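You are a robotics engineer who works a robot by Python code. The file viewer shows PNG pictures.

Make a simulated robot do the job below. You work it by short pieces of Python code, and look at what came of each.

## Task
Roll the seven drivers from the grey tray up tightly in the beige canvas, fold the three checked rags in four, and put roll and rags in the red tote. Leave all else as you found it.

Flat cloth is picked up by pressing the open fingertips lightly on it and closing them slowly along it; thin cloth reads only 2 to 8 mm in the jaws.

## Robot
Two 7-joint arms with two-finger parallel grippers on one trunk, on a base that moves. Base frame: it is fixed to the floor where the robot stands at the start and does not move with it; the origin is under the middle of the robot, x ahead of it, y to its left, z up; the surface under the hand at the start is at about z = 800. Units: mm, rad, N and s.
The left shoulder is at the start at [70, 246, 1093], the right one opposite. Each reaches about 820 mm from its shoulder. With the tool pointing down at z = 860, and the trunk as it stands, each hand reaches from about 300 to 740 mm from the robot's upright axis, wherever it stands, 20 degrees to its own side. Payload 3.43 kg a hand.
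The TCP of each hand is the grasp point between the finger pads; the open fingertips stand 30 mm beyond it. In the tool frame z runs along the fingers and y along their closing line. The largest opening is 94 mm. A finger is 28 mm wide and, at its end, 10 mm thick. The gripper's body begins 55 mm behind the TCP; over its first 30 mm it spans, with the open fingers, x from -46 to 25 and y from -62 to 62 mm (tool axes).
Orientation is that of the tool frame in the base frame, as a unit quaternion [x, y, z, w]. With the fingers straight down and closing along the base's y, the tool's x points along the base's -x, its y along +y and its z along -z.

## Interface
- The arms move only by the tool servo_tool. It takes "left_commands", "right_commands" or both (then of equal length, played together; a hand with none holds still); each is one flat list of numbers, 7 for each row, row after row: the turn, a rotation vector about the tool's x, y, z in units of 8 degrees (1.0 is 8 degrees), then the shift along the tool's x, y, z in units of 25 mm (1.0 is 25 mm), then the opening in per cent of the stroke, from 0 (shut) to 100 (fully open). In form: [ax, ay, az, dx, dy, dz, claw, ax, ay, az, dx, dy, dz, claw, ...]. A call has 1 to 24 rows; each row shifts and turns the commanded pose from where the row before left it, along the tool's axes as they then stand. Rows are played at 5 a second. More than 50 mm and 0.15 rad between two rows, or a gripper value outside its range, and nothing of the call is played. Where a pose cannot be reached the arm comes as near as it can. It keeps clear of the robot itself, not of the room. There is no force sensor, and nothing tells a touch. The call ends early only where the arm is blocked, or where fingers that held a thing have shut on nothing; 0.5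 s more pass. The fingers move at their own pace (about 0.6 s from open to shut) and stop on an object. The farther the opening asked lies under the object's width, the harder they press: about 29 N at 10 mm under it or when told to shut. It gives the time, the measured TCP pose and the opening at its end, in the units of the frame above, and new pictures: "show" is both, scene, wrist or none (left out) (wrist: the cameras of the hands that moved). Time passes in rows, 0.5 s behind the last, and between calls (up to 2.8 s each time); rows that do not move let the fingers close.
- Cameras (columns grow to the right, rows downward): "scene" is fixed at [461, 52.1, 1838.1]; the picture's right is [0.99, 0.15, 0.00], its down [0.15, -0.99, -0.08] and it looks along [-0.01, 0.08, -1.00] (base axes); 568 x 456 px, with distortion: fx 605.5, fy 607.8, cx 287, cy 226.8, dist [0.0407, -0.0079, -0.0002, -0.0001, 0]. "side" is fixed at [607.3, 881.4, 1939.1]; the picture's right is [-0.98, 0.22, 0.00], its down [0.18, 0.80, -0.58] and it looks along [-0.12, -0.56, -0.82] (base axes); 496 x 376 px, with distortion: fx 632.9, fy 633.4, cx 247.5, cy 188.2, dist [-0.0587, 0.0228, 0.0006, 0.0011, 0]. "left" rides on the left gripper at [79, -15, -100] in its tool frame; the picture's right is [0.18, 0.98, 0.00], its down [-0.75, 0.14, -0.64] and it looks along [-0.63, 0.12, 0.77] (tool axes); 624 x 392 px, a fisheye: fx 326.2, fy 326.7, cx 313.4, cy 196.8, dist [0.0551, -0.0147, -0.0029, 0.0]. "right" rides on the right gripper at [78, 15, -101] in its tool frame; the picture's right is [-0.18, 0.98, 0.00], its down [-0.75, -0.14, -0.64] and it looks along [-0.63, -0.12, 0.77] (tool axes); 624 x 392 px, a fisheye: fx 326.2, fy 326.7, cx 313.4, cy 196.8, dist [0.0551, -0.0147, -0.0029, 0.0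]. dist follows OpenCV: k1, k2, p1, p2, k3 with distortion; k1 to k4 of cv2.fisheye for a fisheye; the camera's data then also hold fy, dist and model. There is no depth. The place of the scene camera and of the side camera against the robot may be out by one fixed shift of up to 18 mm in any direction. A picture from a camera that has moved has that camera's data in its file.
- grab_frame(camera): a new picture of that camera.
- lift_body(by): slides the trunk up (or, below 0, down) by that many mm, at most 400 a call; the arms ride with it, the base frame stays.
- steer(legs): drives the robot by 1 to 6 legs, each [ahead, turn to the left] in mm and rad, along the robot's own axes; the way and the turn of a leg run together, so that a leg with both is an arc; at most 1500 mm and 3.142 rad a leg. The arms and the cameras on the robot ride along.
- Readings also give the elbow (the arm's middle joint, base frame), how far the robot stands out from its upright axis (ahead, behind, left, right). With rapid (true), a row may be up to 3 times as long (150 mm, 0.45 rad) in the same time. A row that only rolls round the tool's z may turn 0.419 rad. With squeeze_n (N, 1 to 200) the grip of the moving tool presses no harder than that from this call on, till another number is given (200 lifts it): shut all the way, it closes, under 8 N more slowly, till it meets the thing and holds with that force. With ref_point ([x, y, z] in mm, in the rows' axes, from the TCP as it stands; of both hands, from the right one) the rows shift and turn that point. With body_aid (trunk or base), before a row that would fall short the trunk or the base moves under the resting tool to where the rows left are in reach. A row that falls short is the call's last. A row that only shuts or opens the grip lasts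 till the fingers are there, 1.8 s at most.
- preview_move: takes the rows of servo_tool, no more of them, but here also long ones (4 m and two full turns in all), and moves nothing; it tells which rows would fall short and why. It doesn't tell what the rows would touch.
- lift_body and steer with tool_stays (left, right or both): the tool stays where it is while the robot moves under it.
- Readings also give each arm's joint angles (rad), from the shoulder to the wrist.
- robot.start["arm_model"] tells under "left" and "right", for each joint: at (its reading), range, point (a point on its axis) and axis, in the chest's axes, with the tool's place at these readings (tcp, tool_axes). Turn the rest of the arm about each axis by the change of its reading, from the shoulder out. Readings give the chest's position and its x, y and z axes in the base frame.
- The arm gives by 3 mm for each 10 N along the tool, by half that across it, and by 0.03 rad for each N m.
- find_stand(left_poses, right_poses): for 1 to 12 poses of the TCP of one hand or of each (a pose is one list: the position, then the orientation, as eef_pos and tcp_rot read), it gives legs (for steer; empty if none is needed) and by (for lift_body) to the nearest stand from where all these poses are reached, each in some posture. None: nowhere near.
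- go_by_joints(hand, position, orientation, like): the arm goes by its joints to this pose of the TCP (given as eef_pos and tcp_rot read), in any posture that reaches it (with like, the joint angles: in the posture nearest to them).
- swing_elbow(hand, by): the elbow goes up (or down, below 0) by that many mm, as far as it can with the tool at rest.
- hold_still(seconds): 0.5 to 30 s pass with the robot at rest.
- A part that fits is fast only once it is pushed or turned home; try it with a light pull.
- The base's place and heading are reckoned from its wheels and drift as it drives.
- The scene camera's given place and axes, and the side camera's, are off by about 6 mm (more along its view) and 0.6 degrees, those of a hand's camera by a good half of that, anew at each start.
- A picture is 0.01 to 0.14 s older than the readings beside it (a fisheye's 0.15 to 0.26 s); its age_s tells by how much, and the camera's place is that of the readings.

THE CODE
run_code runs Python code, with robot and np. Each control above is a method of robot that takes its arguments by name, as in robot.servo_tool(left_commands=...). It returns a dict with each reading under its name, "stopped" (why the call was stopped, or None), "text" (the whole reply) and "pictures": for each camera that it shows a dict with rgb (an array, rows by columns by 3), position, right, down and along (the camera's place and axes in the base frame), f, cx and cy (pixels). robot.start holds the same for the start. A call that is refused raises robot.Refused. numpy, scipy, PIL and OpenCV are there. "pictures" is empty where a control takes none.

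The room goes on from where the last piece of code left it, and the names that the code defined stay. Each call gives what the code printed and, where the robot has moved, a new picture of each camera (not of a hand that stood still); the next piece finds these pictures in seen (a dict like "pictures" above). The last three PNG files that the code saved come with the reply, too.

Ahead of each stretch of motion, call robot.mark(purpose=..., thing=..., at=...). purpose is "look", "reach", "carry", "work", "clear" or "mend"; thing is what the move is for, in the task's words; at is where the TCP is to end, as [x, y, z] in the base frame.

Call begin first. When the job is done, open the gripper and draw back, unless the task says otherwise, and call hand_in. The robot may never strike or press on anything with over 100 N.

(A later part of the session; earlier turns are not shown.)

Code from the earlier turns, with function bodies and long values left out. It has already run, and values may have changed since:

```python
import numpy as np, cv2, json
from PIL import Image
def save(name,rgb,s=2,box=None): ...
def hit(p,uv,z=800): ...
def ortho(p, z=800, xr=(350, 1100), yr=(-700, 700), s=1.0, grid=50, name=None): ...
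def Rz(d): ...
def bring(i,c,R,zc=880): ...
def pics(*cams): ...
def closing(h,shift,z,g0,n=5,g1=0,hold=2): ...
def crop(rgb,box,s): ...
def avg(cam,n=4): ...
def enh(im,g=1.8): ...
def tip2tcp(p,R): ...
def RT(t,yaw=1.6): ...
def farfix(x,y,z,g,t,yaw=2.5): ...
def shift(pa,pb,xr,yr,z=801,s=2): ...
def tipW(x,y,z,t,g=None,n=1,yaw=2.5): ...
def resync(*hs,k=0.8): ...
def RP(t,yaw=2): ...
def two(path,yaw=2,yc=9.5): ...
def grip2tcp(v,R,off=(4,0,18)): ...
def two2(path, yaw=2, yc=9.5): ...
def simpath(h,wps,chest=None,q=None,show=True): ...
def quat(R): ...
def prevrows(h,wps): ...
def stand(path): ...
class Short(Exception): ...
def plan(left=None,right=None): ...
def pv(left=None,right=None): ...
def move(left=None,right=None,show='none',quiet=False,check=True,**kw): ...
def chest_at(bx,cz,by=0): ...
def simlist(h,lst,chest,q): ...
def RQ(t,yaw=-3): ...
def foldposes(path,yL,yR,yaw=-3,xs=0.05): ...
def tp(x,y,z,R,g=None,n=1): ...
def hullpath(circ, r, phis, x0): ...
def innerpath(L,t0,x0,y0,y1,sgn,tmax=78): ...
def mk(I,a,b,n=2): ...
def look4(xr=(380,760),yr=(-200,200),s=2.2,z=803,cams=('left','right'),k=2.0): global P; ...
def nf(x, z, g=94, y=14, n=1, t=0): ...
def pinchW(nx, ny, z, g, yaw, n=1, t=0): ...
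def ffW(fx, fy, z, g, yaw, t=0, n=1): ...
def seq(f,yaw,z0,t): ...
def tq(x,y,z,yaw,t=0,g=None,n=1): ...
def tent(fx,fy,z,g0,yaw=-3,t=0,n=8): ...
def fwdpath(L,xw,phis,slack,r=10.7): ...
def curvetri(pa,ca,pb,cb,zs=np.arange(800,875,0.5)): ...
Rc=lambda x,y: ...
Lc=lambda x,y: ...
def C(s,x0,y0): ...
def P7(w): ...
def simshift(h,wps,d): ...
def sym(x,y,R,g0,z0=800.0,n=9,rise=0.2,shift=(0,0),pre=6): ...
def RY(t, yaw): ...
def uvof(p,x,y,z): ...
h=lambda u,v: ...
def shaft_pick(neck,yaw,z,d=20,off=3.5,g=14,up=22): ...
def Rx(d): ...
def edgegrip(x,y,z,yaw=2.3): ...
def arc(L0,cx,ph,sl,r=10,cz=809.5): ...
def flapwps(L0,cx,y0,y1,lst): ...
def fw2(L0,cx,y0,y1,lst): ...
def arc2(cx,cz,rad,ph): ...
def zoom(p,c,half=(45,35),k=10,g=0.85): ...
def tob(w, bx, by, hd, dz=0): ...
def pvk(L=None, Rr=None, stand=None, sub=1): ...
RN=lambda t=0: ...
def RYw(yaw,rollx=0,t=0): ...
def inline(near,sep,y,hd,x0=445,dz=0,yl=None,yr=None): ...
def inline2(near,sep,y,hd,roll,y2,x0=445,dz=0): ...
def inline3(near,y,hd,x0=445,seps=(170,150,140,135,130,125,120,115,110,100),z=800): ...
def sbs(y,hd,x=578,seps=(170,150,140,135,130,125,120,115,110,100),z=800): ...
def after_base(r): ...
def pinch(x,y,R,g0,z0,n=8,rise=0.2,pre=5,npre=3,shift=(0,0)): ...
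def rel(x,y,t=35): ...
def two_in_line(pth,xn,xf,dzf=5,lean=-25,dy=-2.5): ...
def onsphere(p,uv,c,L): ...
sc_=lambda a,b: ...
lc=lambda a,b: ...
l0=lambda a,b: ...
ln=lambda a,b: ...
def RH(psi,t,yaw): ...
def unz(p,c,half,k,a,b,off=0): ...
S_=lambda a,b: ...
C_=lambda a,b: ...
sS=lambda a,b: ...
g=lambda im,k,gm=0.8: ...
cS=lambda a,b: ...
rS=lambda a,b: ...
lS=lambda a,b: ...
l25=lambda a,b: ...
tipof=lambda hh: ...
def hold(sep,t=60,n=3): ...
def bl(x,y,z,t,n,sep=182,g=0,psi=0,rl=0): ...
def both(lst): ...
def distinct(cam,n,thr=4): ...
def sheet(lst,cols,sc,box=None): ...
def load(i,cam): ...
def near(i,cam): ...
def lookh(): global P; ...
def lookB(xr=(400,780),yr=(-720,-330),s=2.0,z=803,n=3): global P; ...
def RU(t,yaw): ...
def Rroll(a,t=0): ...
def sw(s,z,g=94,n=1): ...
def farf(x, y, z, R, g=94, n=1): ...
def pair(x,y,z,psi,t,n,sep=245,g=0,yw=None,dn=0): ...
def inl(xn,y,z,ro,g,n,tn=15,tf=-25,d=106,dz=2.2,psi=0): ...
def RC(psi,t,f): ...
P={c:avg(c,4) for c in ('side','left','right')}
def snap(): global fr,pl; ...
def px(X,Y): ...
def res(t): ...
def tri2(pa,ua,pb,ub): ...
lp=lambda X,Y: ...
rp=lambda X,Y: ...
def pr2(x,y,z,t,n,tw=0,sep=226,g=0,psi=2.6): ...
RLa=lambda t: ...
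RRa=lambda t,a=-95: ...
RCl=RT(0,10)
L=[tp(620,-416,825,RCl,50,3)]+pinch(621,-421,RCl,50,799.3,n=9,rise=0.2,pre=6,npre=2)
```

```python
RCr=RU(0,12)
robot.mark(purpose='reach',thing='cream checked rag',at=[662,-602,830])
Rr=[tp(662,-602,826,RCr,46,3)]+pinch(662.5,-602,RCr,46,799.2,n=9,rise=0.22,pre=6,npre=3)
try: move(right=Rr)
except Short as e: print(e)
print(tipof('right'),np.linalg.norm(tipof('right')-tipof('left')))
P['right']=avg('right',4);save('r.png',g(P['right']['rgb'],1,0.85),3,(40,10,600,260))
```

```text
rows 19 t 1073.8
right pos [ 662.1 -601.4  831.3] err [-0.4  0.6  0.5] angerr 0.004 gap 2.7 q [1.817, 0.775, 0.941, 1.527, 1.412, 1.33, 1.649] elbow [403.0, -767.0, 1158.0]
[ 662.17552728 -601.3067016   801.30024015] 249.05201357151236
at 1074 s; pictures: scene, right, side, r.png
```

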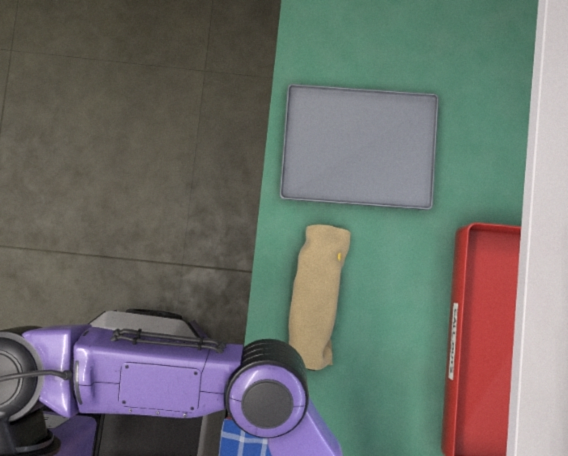

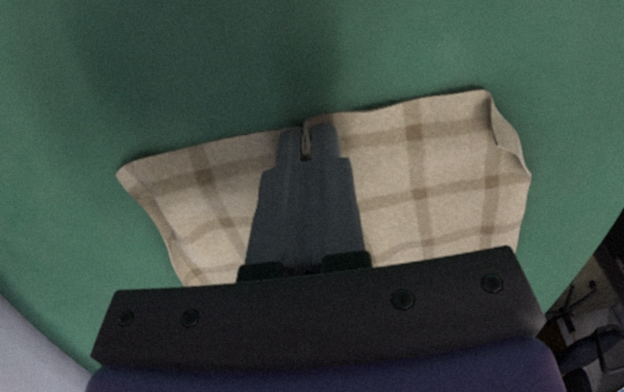

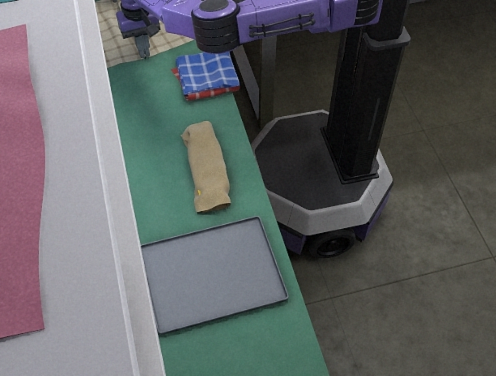

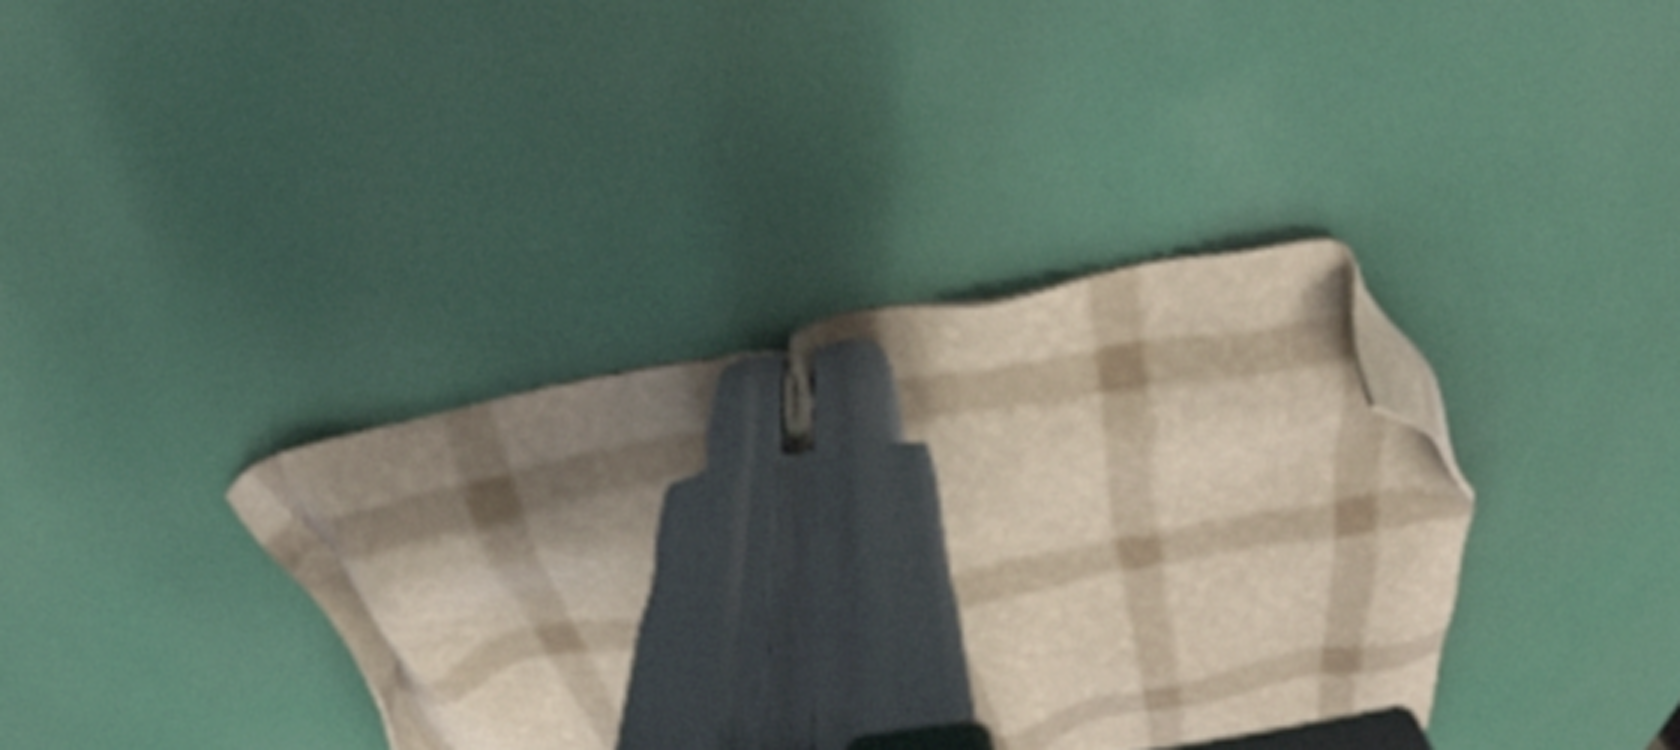

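```python
S=247.5
robot.mark(purpose='work',thing='cream checked rag',at=[684,-355,975])
lift=[pair(637,-480,830,11.6,0,3,248,yw=10),pair(638,-480,885,10,0,4,248,yw=9),pair(643,-480,938,7,0,4,S),pair(660,-479,960,3,0,4,S),pair(680,-478,958,1,0,3,S),pair(688,-478,948,0,0,3,S)]
L,Rr=both(lift)
move(left=L,right=Rr)
```

```text
rows 21 t 1078.7
left pos [ 688.7 -353.7  977.6] err [ 0.7  0.6 -0.4] angerr 0.008 gap 2.4 q [1.73, 0.033, 1.445, 0.963, -0.756, -1.904, -0.044] elbow [460.0, -108.0, 1164.0]
right pos [ 687.2 -601.7  977.4] err [-0.8  0.  -0.6] angerr 0.004 gap 2.7 q [2.068, 0.735, 0.972, 1.438, 1.471, 1.655, 1.639] elbow [393.0, -757.0, 1217.0]
at 1079 s; pictures: scene, right, left, side
```

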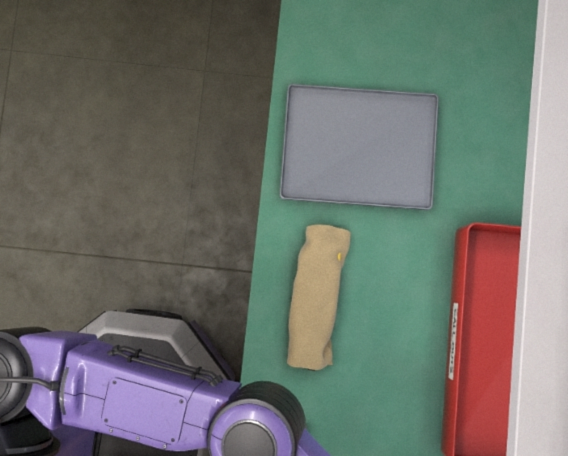

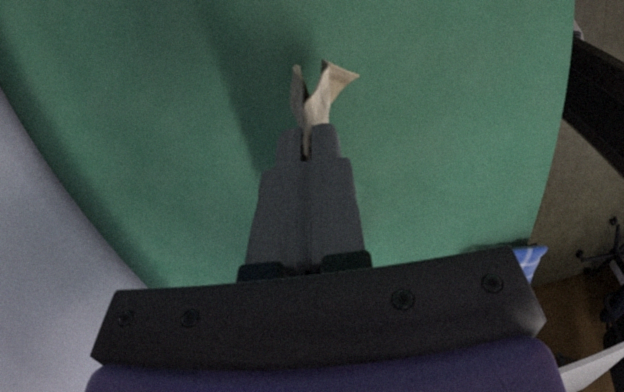

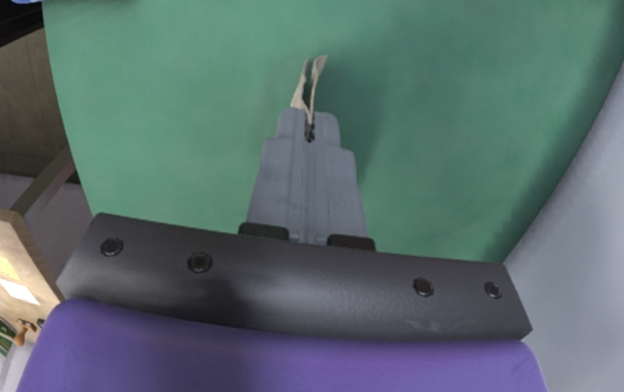

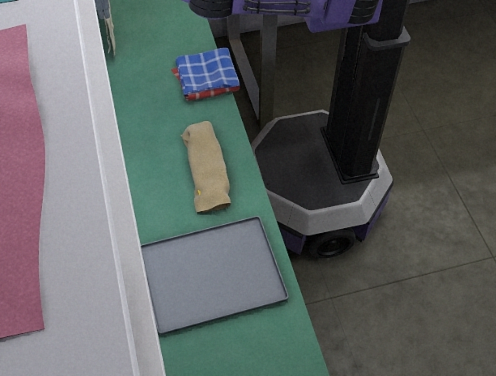

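```python
P={c:avg(c,4) for c in ('side','left','right')}
save('a.png',P['side']['rgb'],10,(80,0,200,70))
save('l.png',g(P['left']['rgb'],1,0.8),5,(200,0,430,200));save('r.png',g(P['right']['rgb'],1,0.7),5,(200,0,430,200))
```

```text
at 1079 s; pictures: a.png, l.png, r.png
```

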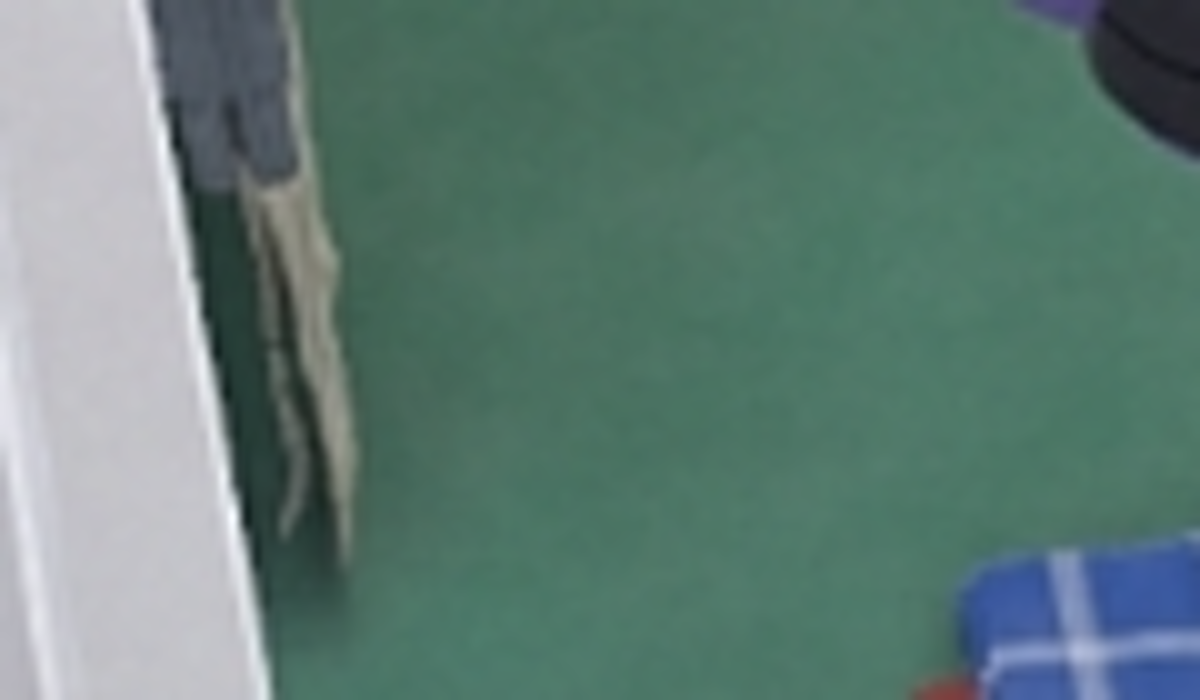

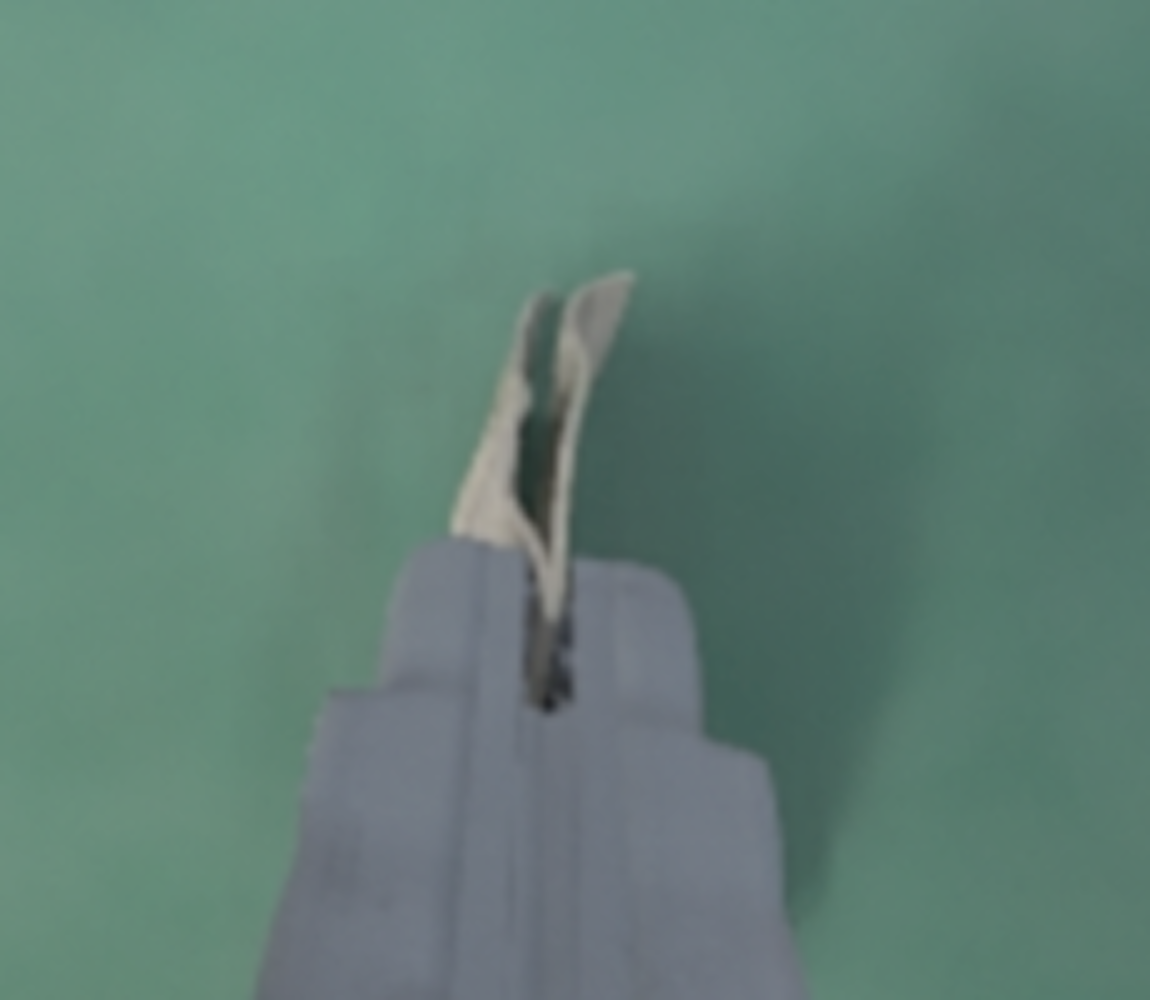

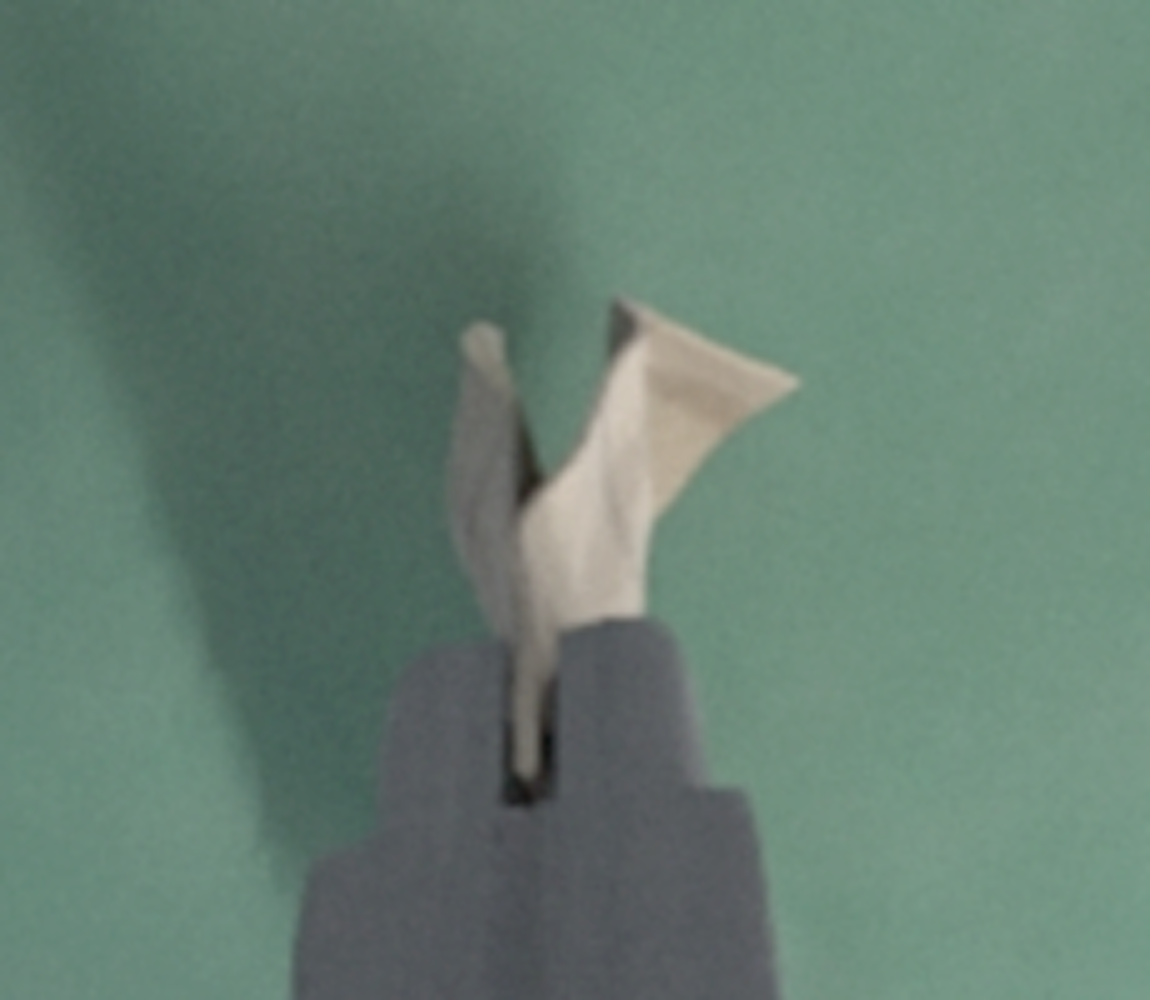

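```python
xf=495
robot.mark(purpose='work',thing='cream checked rag',at=[481,-355,839])
lay=[pair(678,-478,932,0,3,3,S),pair(644,-478,912,0,8,4,S),pair(606,-478,876,0,14,4,S),pair(570,-478,842,0,20,3,S),pair(535,-478,820,0,25,3,S),pair(xf,-478,812,0,27,4,S)]
L,Rr=both(lay)
move(left=L,right=Rr)
lookB((440,700),(-650,-310),2.4)
save('a.png',P['side']['rgb'],10,(100,0,220,70))
```

```text
Traceback (most recent call last):
  File "code434", line 5, in <module>
    move(left=L,right=Rr)
    ~~~~^^^^^^^^^^^^^^^^^
  File "code65", line 18, in move
    if 'every row is in reach' not in t: raise Short('not moved; rows %d; '%n+t)
                                         ^^^^^^^^^^^^^^^^^^^^^^^^^^^^^^^^^^^^^^^
Short: not moved; rows 21; right hand would fall short: row 21 (row 21: joint 4 at its end (1 is at the shoulder); short by 10.0 mm and 0.017 rad; the last pose is in reach with the trunk moved by 50.0 mm; with body_aid the robot looks for a place from which the rows are in reach)
at 1079 s; pictures: scene, side
```

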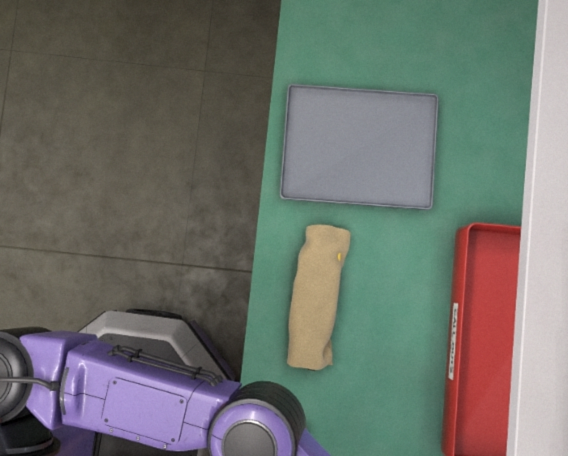

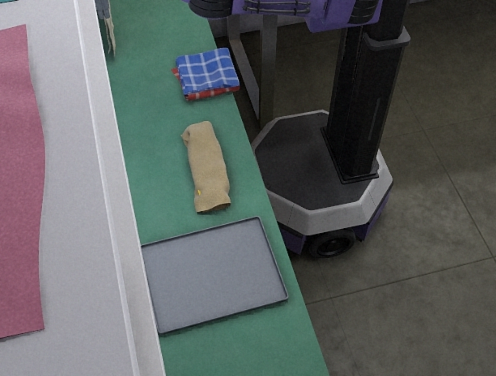

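```python
xf=512
robot.mark(purpose='work',thing='cream checked rag',at=[500,-355,839])
lay=[pair(704,-478,944,0,5,3,S),pair(698,-478,930,0,7,3,S),pair(662,-478,912,0,10,4,S),pair(624,-478,876,0,15,4,S),pair(588,-478,842,0,20,3,S),pair(552,-478,820,0,23,3,S),pair(xf,-478,811,0,23,4,S)]
relz=[pair(xf+2,-478,810,0,23,1,S,9),pair(xf-5,-478,810,0,22,2,S,14),pair(xf-20,-478,813,0,19,2,S,20),pair(xf-20,-478,845,0,12,2,S,30)]
print(pv(*both(lay+relz)))
L,Rr=both(lay)
move(left=L,right=Rr)
lookB((460,720),(-650,-310),2.4)
save('a.png',P['side']['rgb'],10,(100,0,220,70))
```

```text
every row is in reach
rows 24 t 1084.2
left pos [ 500.4 -354.4  838.1] err [ 0.1 -0.1 -0.5] angerr 0.008 gap 2.4 q [1.698, 0.234, 1.157, 2.032, -1.59, -1.525, 0.789] elbow [459.0, -48.0, 1145.0]
right pos [ 500.1 -601.4  837.5] err [-0.2  0.4 -1.1] angerr 0.003 gap 2.7 q [2.028, 1.398, 0.682, 2.456, 0.515, 1.269, 2.468] elbow [254.0, -865.0, 1129.0]
at 1084 s; pictures: scene, right, left, side, c.png, a.png
```

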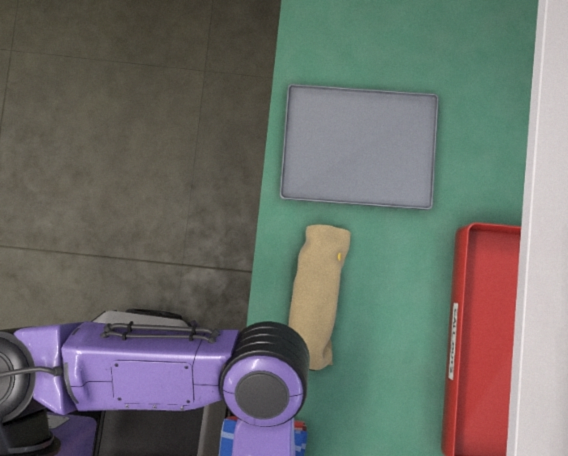

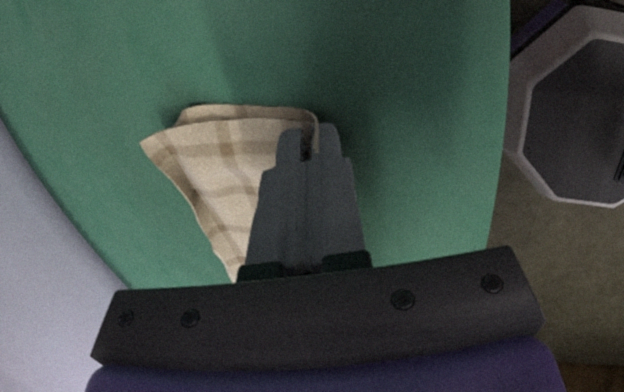

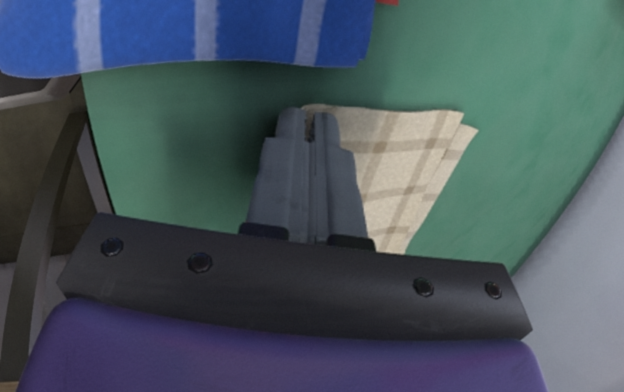

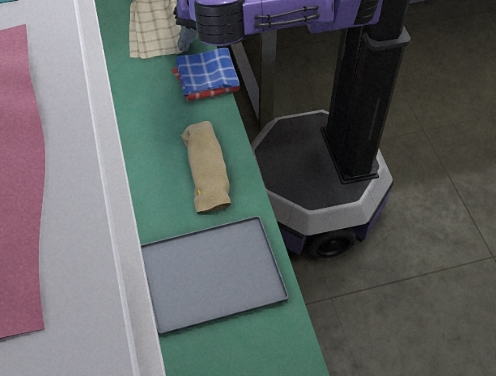

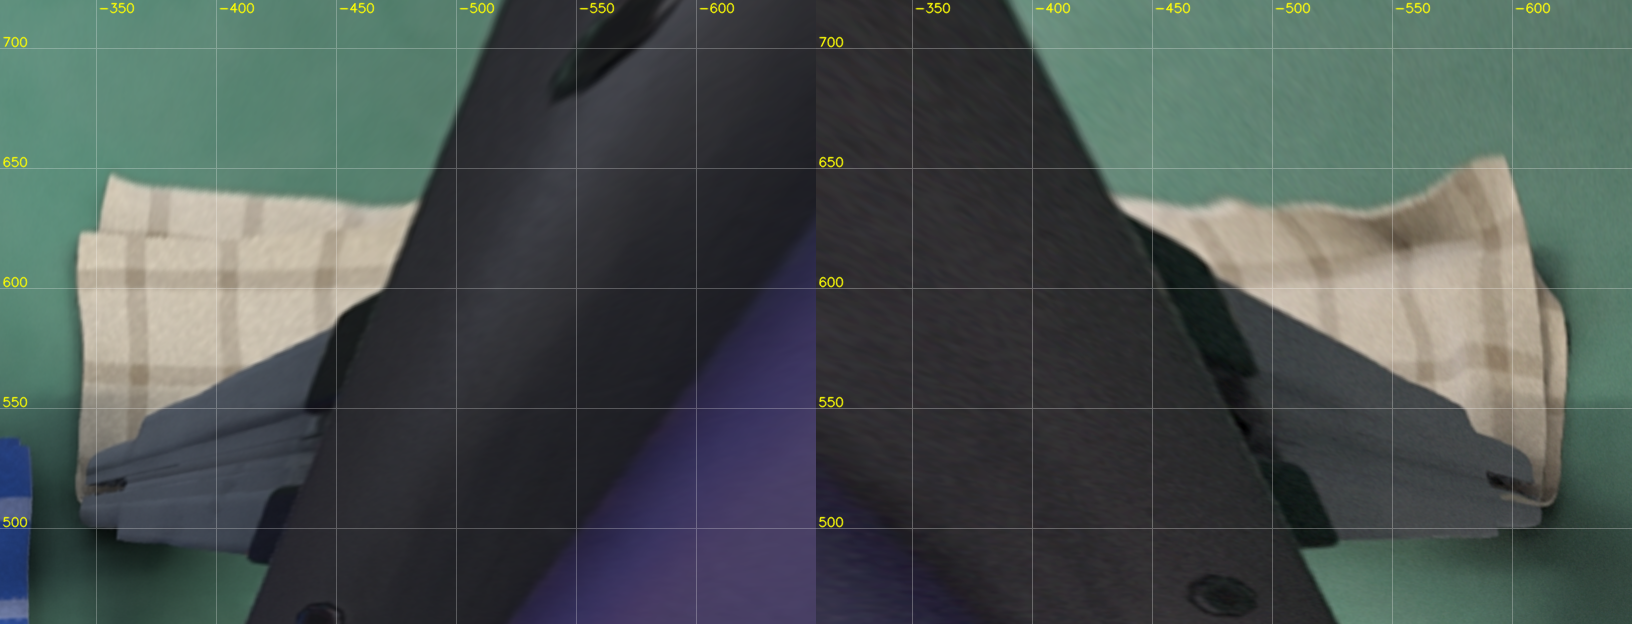

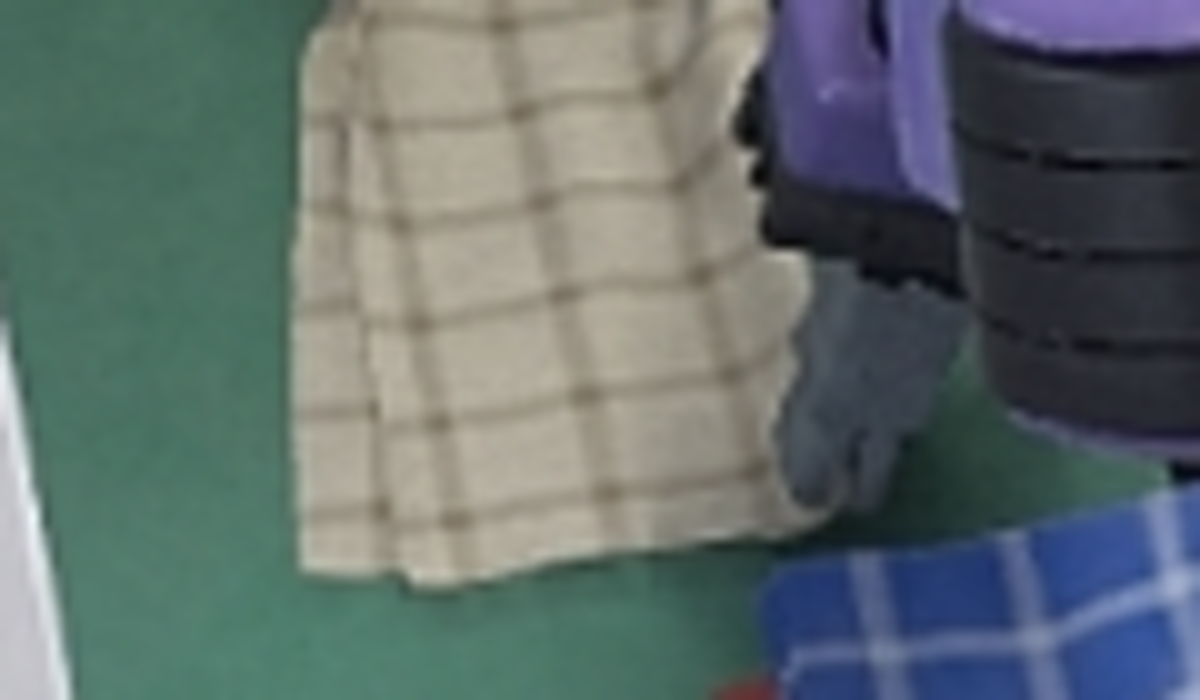

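```python
P['right']=avg('right',12)
save('r.png',g(P['right']['rgb'],1,0.75),9,(125,85,325,215))
print(P['right']['position'])
for nm,uv in dict(topc=(140,143),low1=(190,104),low2=(174,125),X=(205,147)).items():
    print(nm,[np.round(hit(P['right'],np.array([uv],float),z)).tolist() for z in (803,815,830)])
```

```text
[ 447.03156487 -678.69697917  920.71660548]
topc [[654.0, -596.0, 803.0], [633.0, -604.0, 815.0], [606.0, -615.0, 830.0]]
low1 [[585.0, -623.0, 803.0], [571.0, -629.0, 815.0], [553.0, -636.0, 830.0]]
low2 [[606.0, -610.0, 803.0], [590.0, -617.0, 815.0], [570.0, -626.0, 830.0]]
X [[587.0, -595.0, 803.0], [573.0, -603.0, 815.0], [555.0, -614.0, 830.0]]
at 1084 s; pictures: r.png
```

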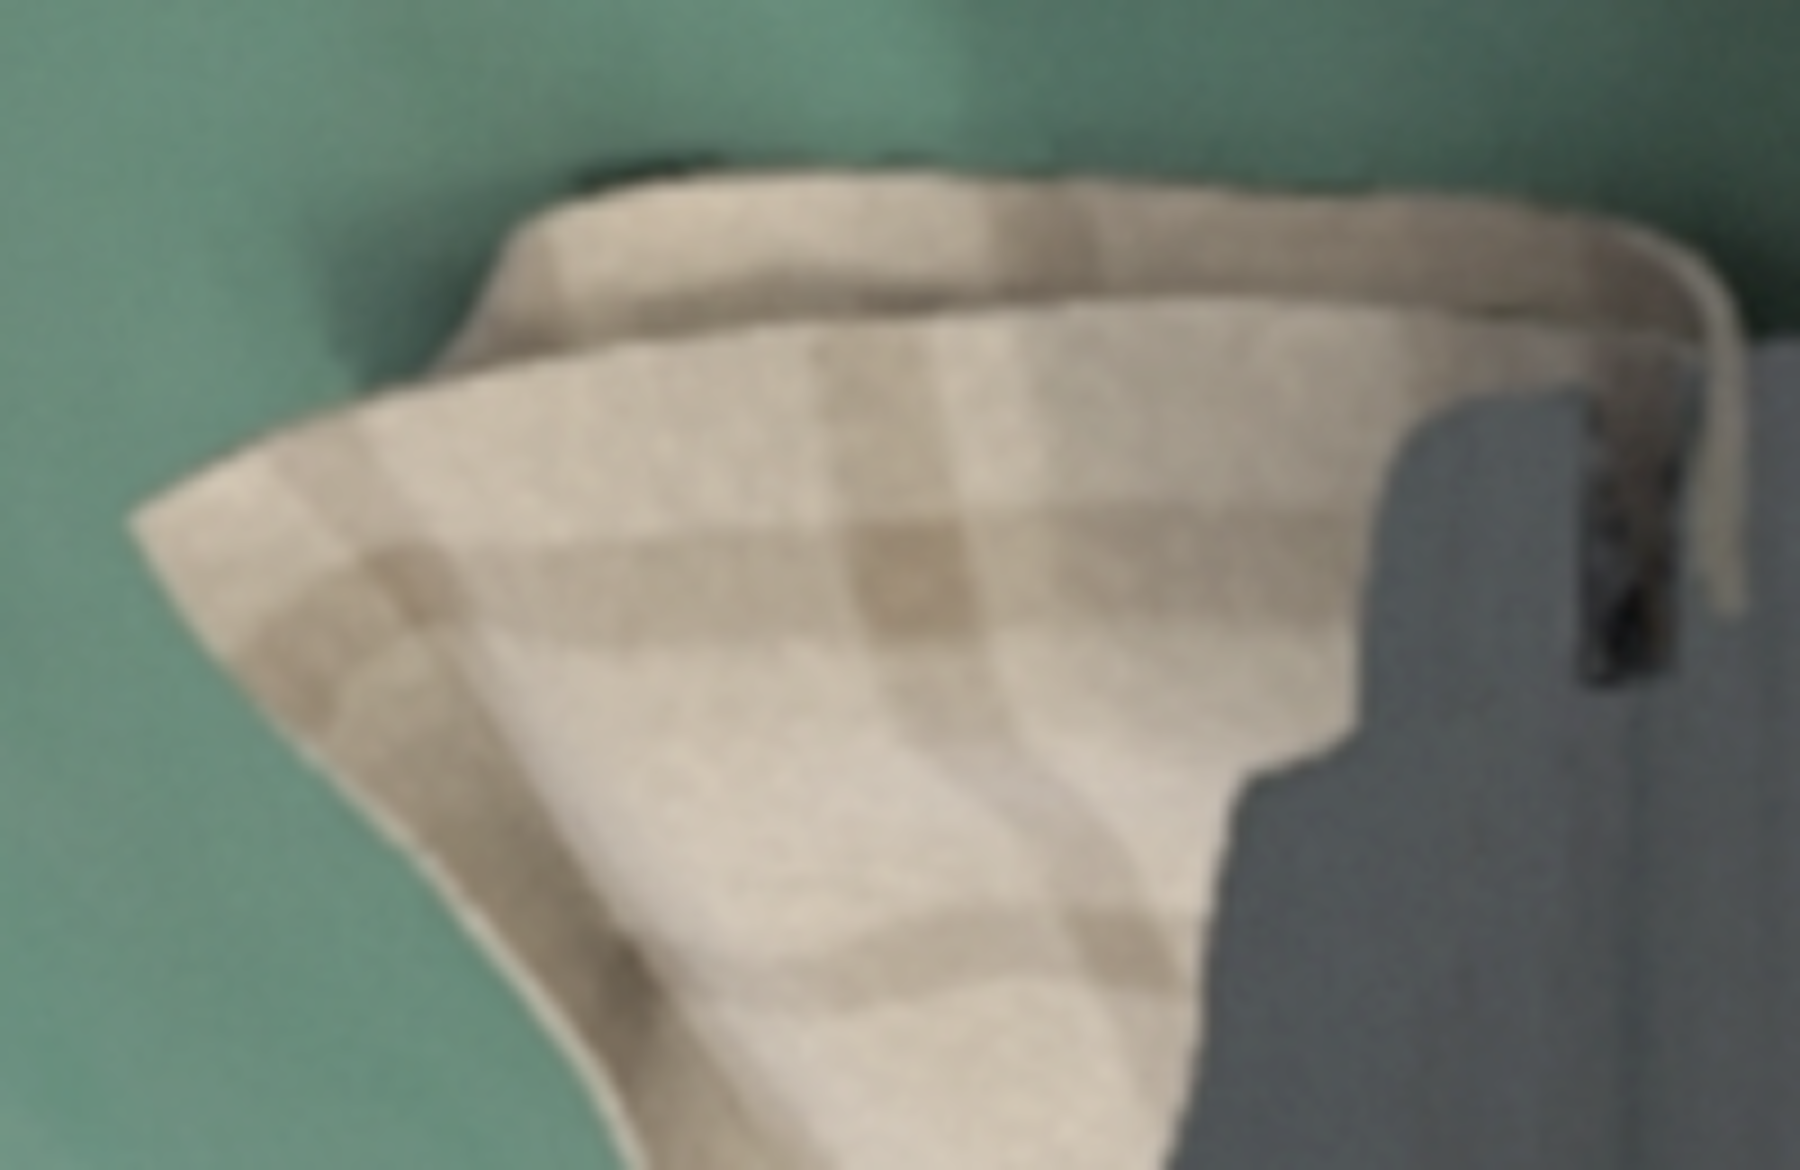

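```python
L,Rr=both(relz)
RO=lambda t:Rz(-45)@Rroll(0,-t)
L2=[tp(498,-385,876,Rroll(130,14),42,6),tp(508,-420,872,Rroll(160,15),48,6)]
R2=[tp(550,-602,865,Rz(-68)@Rroll(0,-12),16,6),tp(602,-590,836,RO(35),6,6)]
print(pv(L+L2,Rr+R2));simpath('right',Rr[-1:]+R2)
robot.mark(purpose='clear',thing='cream checked rag',at=[486,-355,874])
move(left=L,right=Rr,quiet=True)
robot.mark(purpose='mend',thing='cream checked rag',at=[614,-602,860])
move(left=L2,right=R2);resync('left','right',k=1)
lookB((460,720),(-670,-310),2.3,n=6)
save('r.png',g(P['right']['rgb'],1,0.75),4,(100,0,520,240))
```

```text
every row is in reach
right [ 486. -602.  874.] err 0.0 0.000 [2.15 1.39 0.75 2.44 0.83 1.47 2.23] elbow [ 254. -865. 1141.] wrist [ 446. -602. 1060.]
right [ 552. -608.  894.] err 0.0 0.000 [2.1  1.16 0.85 1.98 1.47 1.44 1.44] elbow [ 310. -840. 1172.] wrist [ 567. -644. 1080.]
right [ 614. -602.  861.] err 0.0 0.000 [1.77 0.81 0.94 1.31 1.9  1.71 0.5 ] elbow [ 397. -776. 1146.] wrist [ 691. -679. 1016.]
rows 12 t 1089.4
left pos [ 500.7 -420.2  900.7] err [ 0.5 -0.2 -0.3] angerr 0.004 gap 48.3 q [1.892, 0.033, 1.227, 1.812, -1.175, -1.45, 1.831] elbow [452.0, -107.0, 1204.0]
right pos [ 613.6 -602.   860.3] err [-0.6  0.2 -0.3] angerr 0.001 gap 5.9 q [1.768, 0.815, 0.941, 1.316, 1.894, 1.709, 0.504] elbow [397.0, -776.0, 1147.0]
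at 1089 s; pictures: scene, right, left, side, c.png, r.png
```

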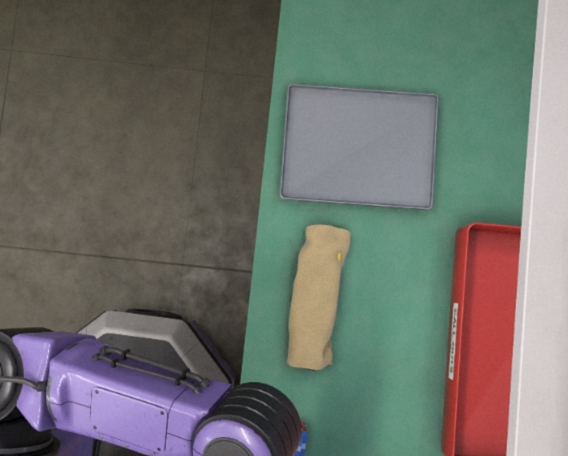

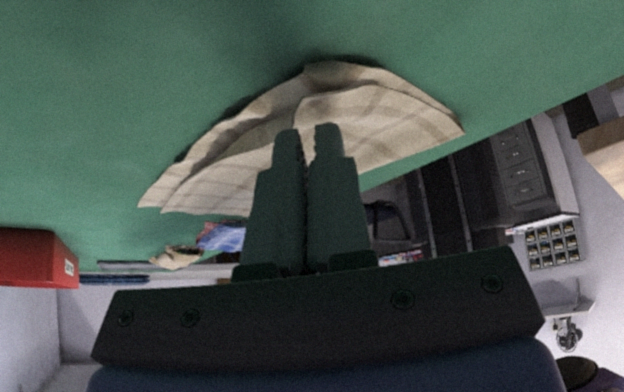

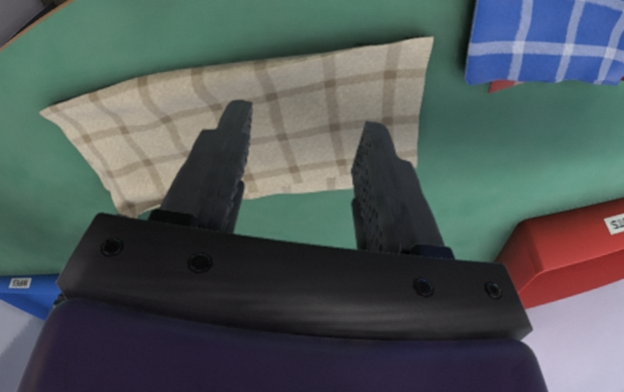

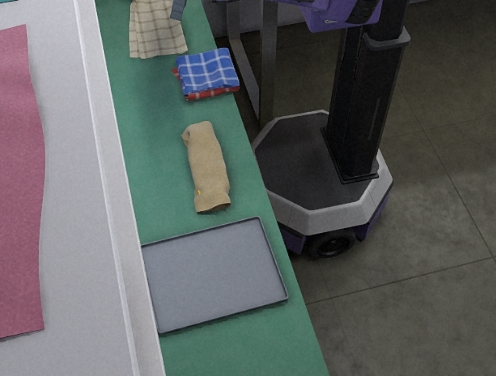

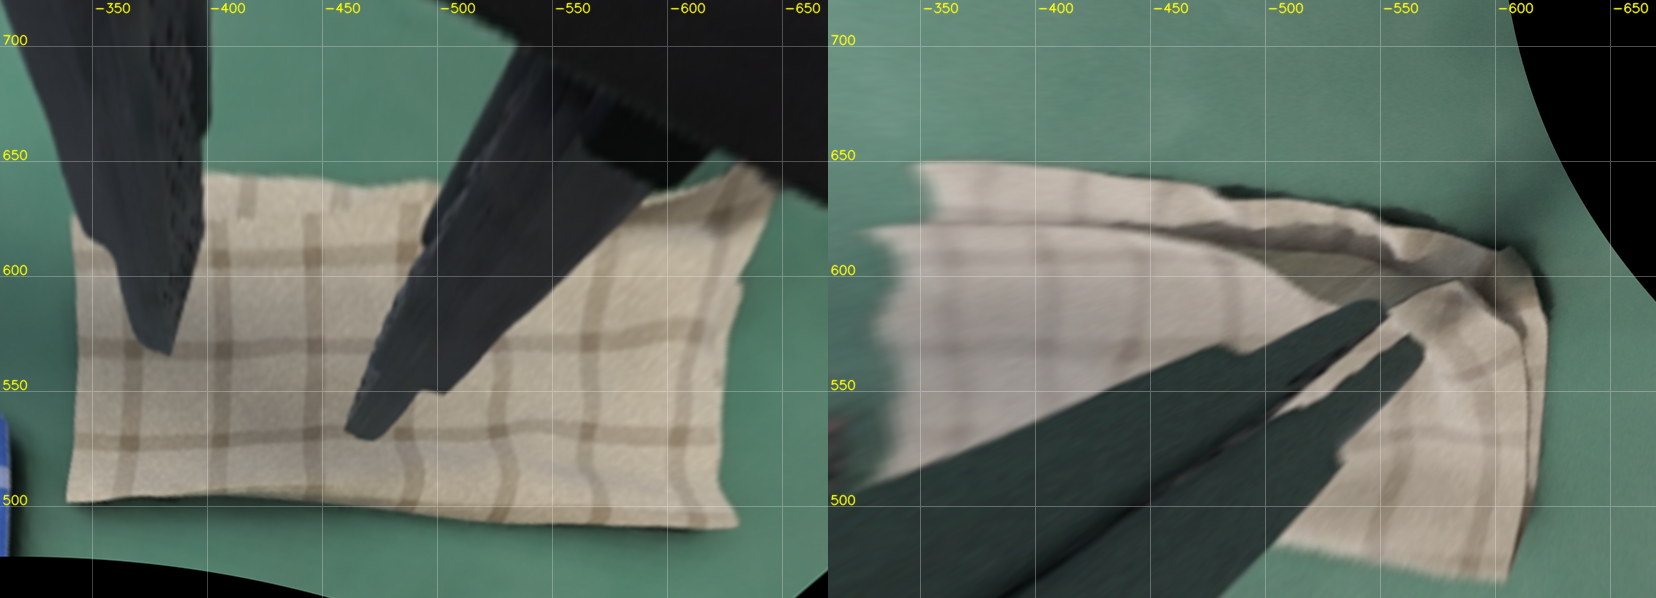

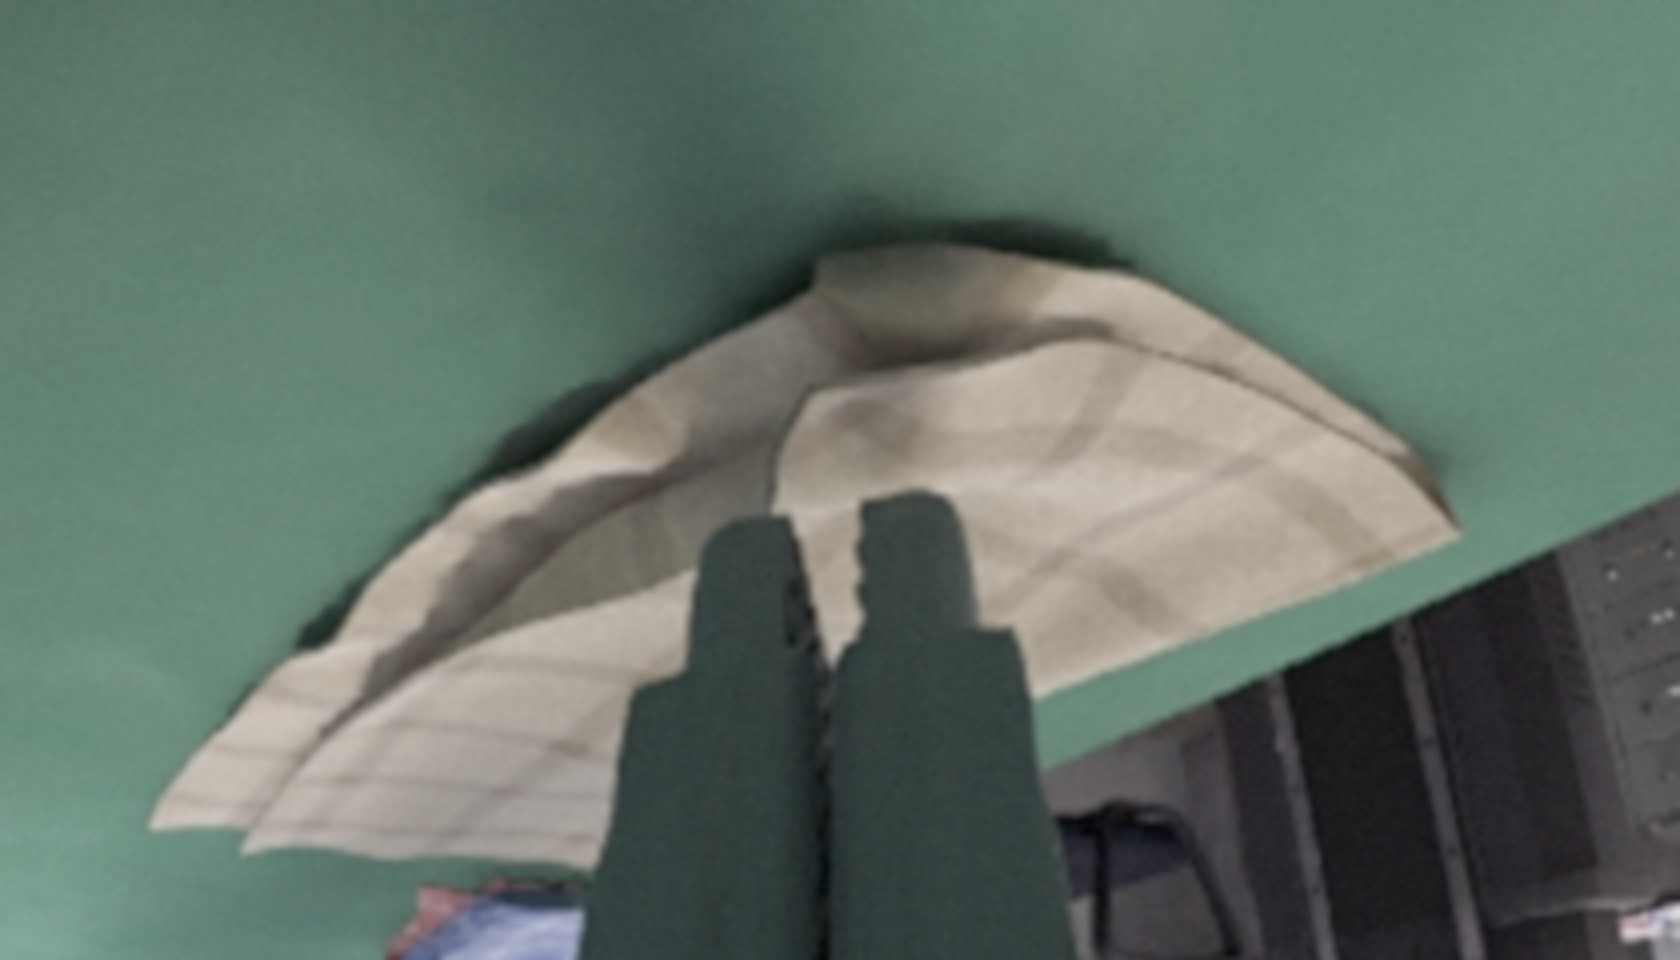

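```python
P['right']=avg('right',14)
Image.fromarray(g(P['right']['rgb'],1,0.7)[45:150,240:410][::-1,::-1]).resize((1700,1050),Image.BICUBIC).save('r.png')
print(P['right']['position'])
rp_=lambda X,Y:np.array([[100+X/4-.4,Y/4-.4]])
for nm,v in dict(c=(818,260),k=(815,292),m=(950,243),e=(1130,272),ridge=(900,330),top=(815,390)).items():
    print(nm,[np.round(hit(P['right'],rp_(*v),z)).tolist() for z in (801,808,815)])
print(tri2(P['right'],rp_(815,390)[0],dict(P['right']),rp_(815,390)[0]) if False else '')
```

```text
[ 686.31611335 -696.54827851  895.23101069]
c [[612.0, -604.0, 801.0], [617.0, -611.0, 808.0], [623.0, -618.0, 815.0]]
k [[609.0, -599.0, 801.0], [614.0, -606.0, 808.0], [620.0, -614.0, 815.0]]
m [[600.0, -614.0, 801.0], [607.0, -620.0, 808.0], [613.0, -626.0, 815.0]]
e [[578.0, -621.0, 801.0], [586.0, -627.0, 808.0], [594.0, -632.0, 815.0]]
ridge [[595.0, -598.0, 801.0], [602.0, -605.0, 808.0], [608.0, -612.0, 815.0]]
top [[597.0, -582.0, 801.0], [603.0, -590.0, 808.0], [610.0, -599.0, 815.0]]
at 1089 s; pictures: r.png
```

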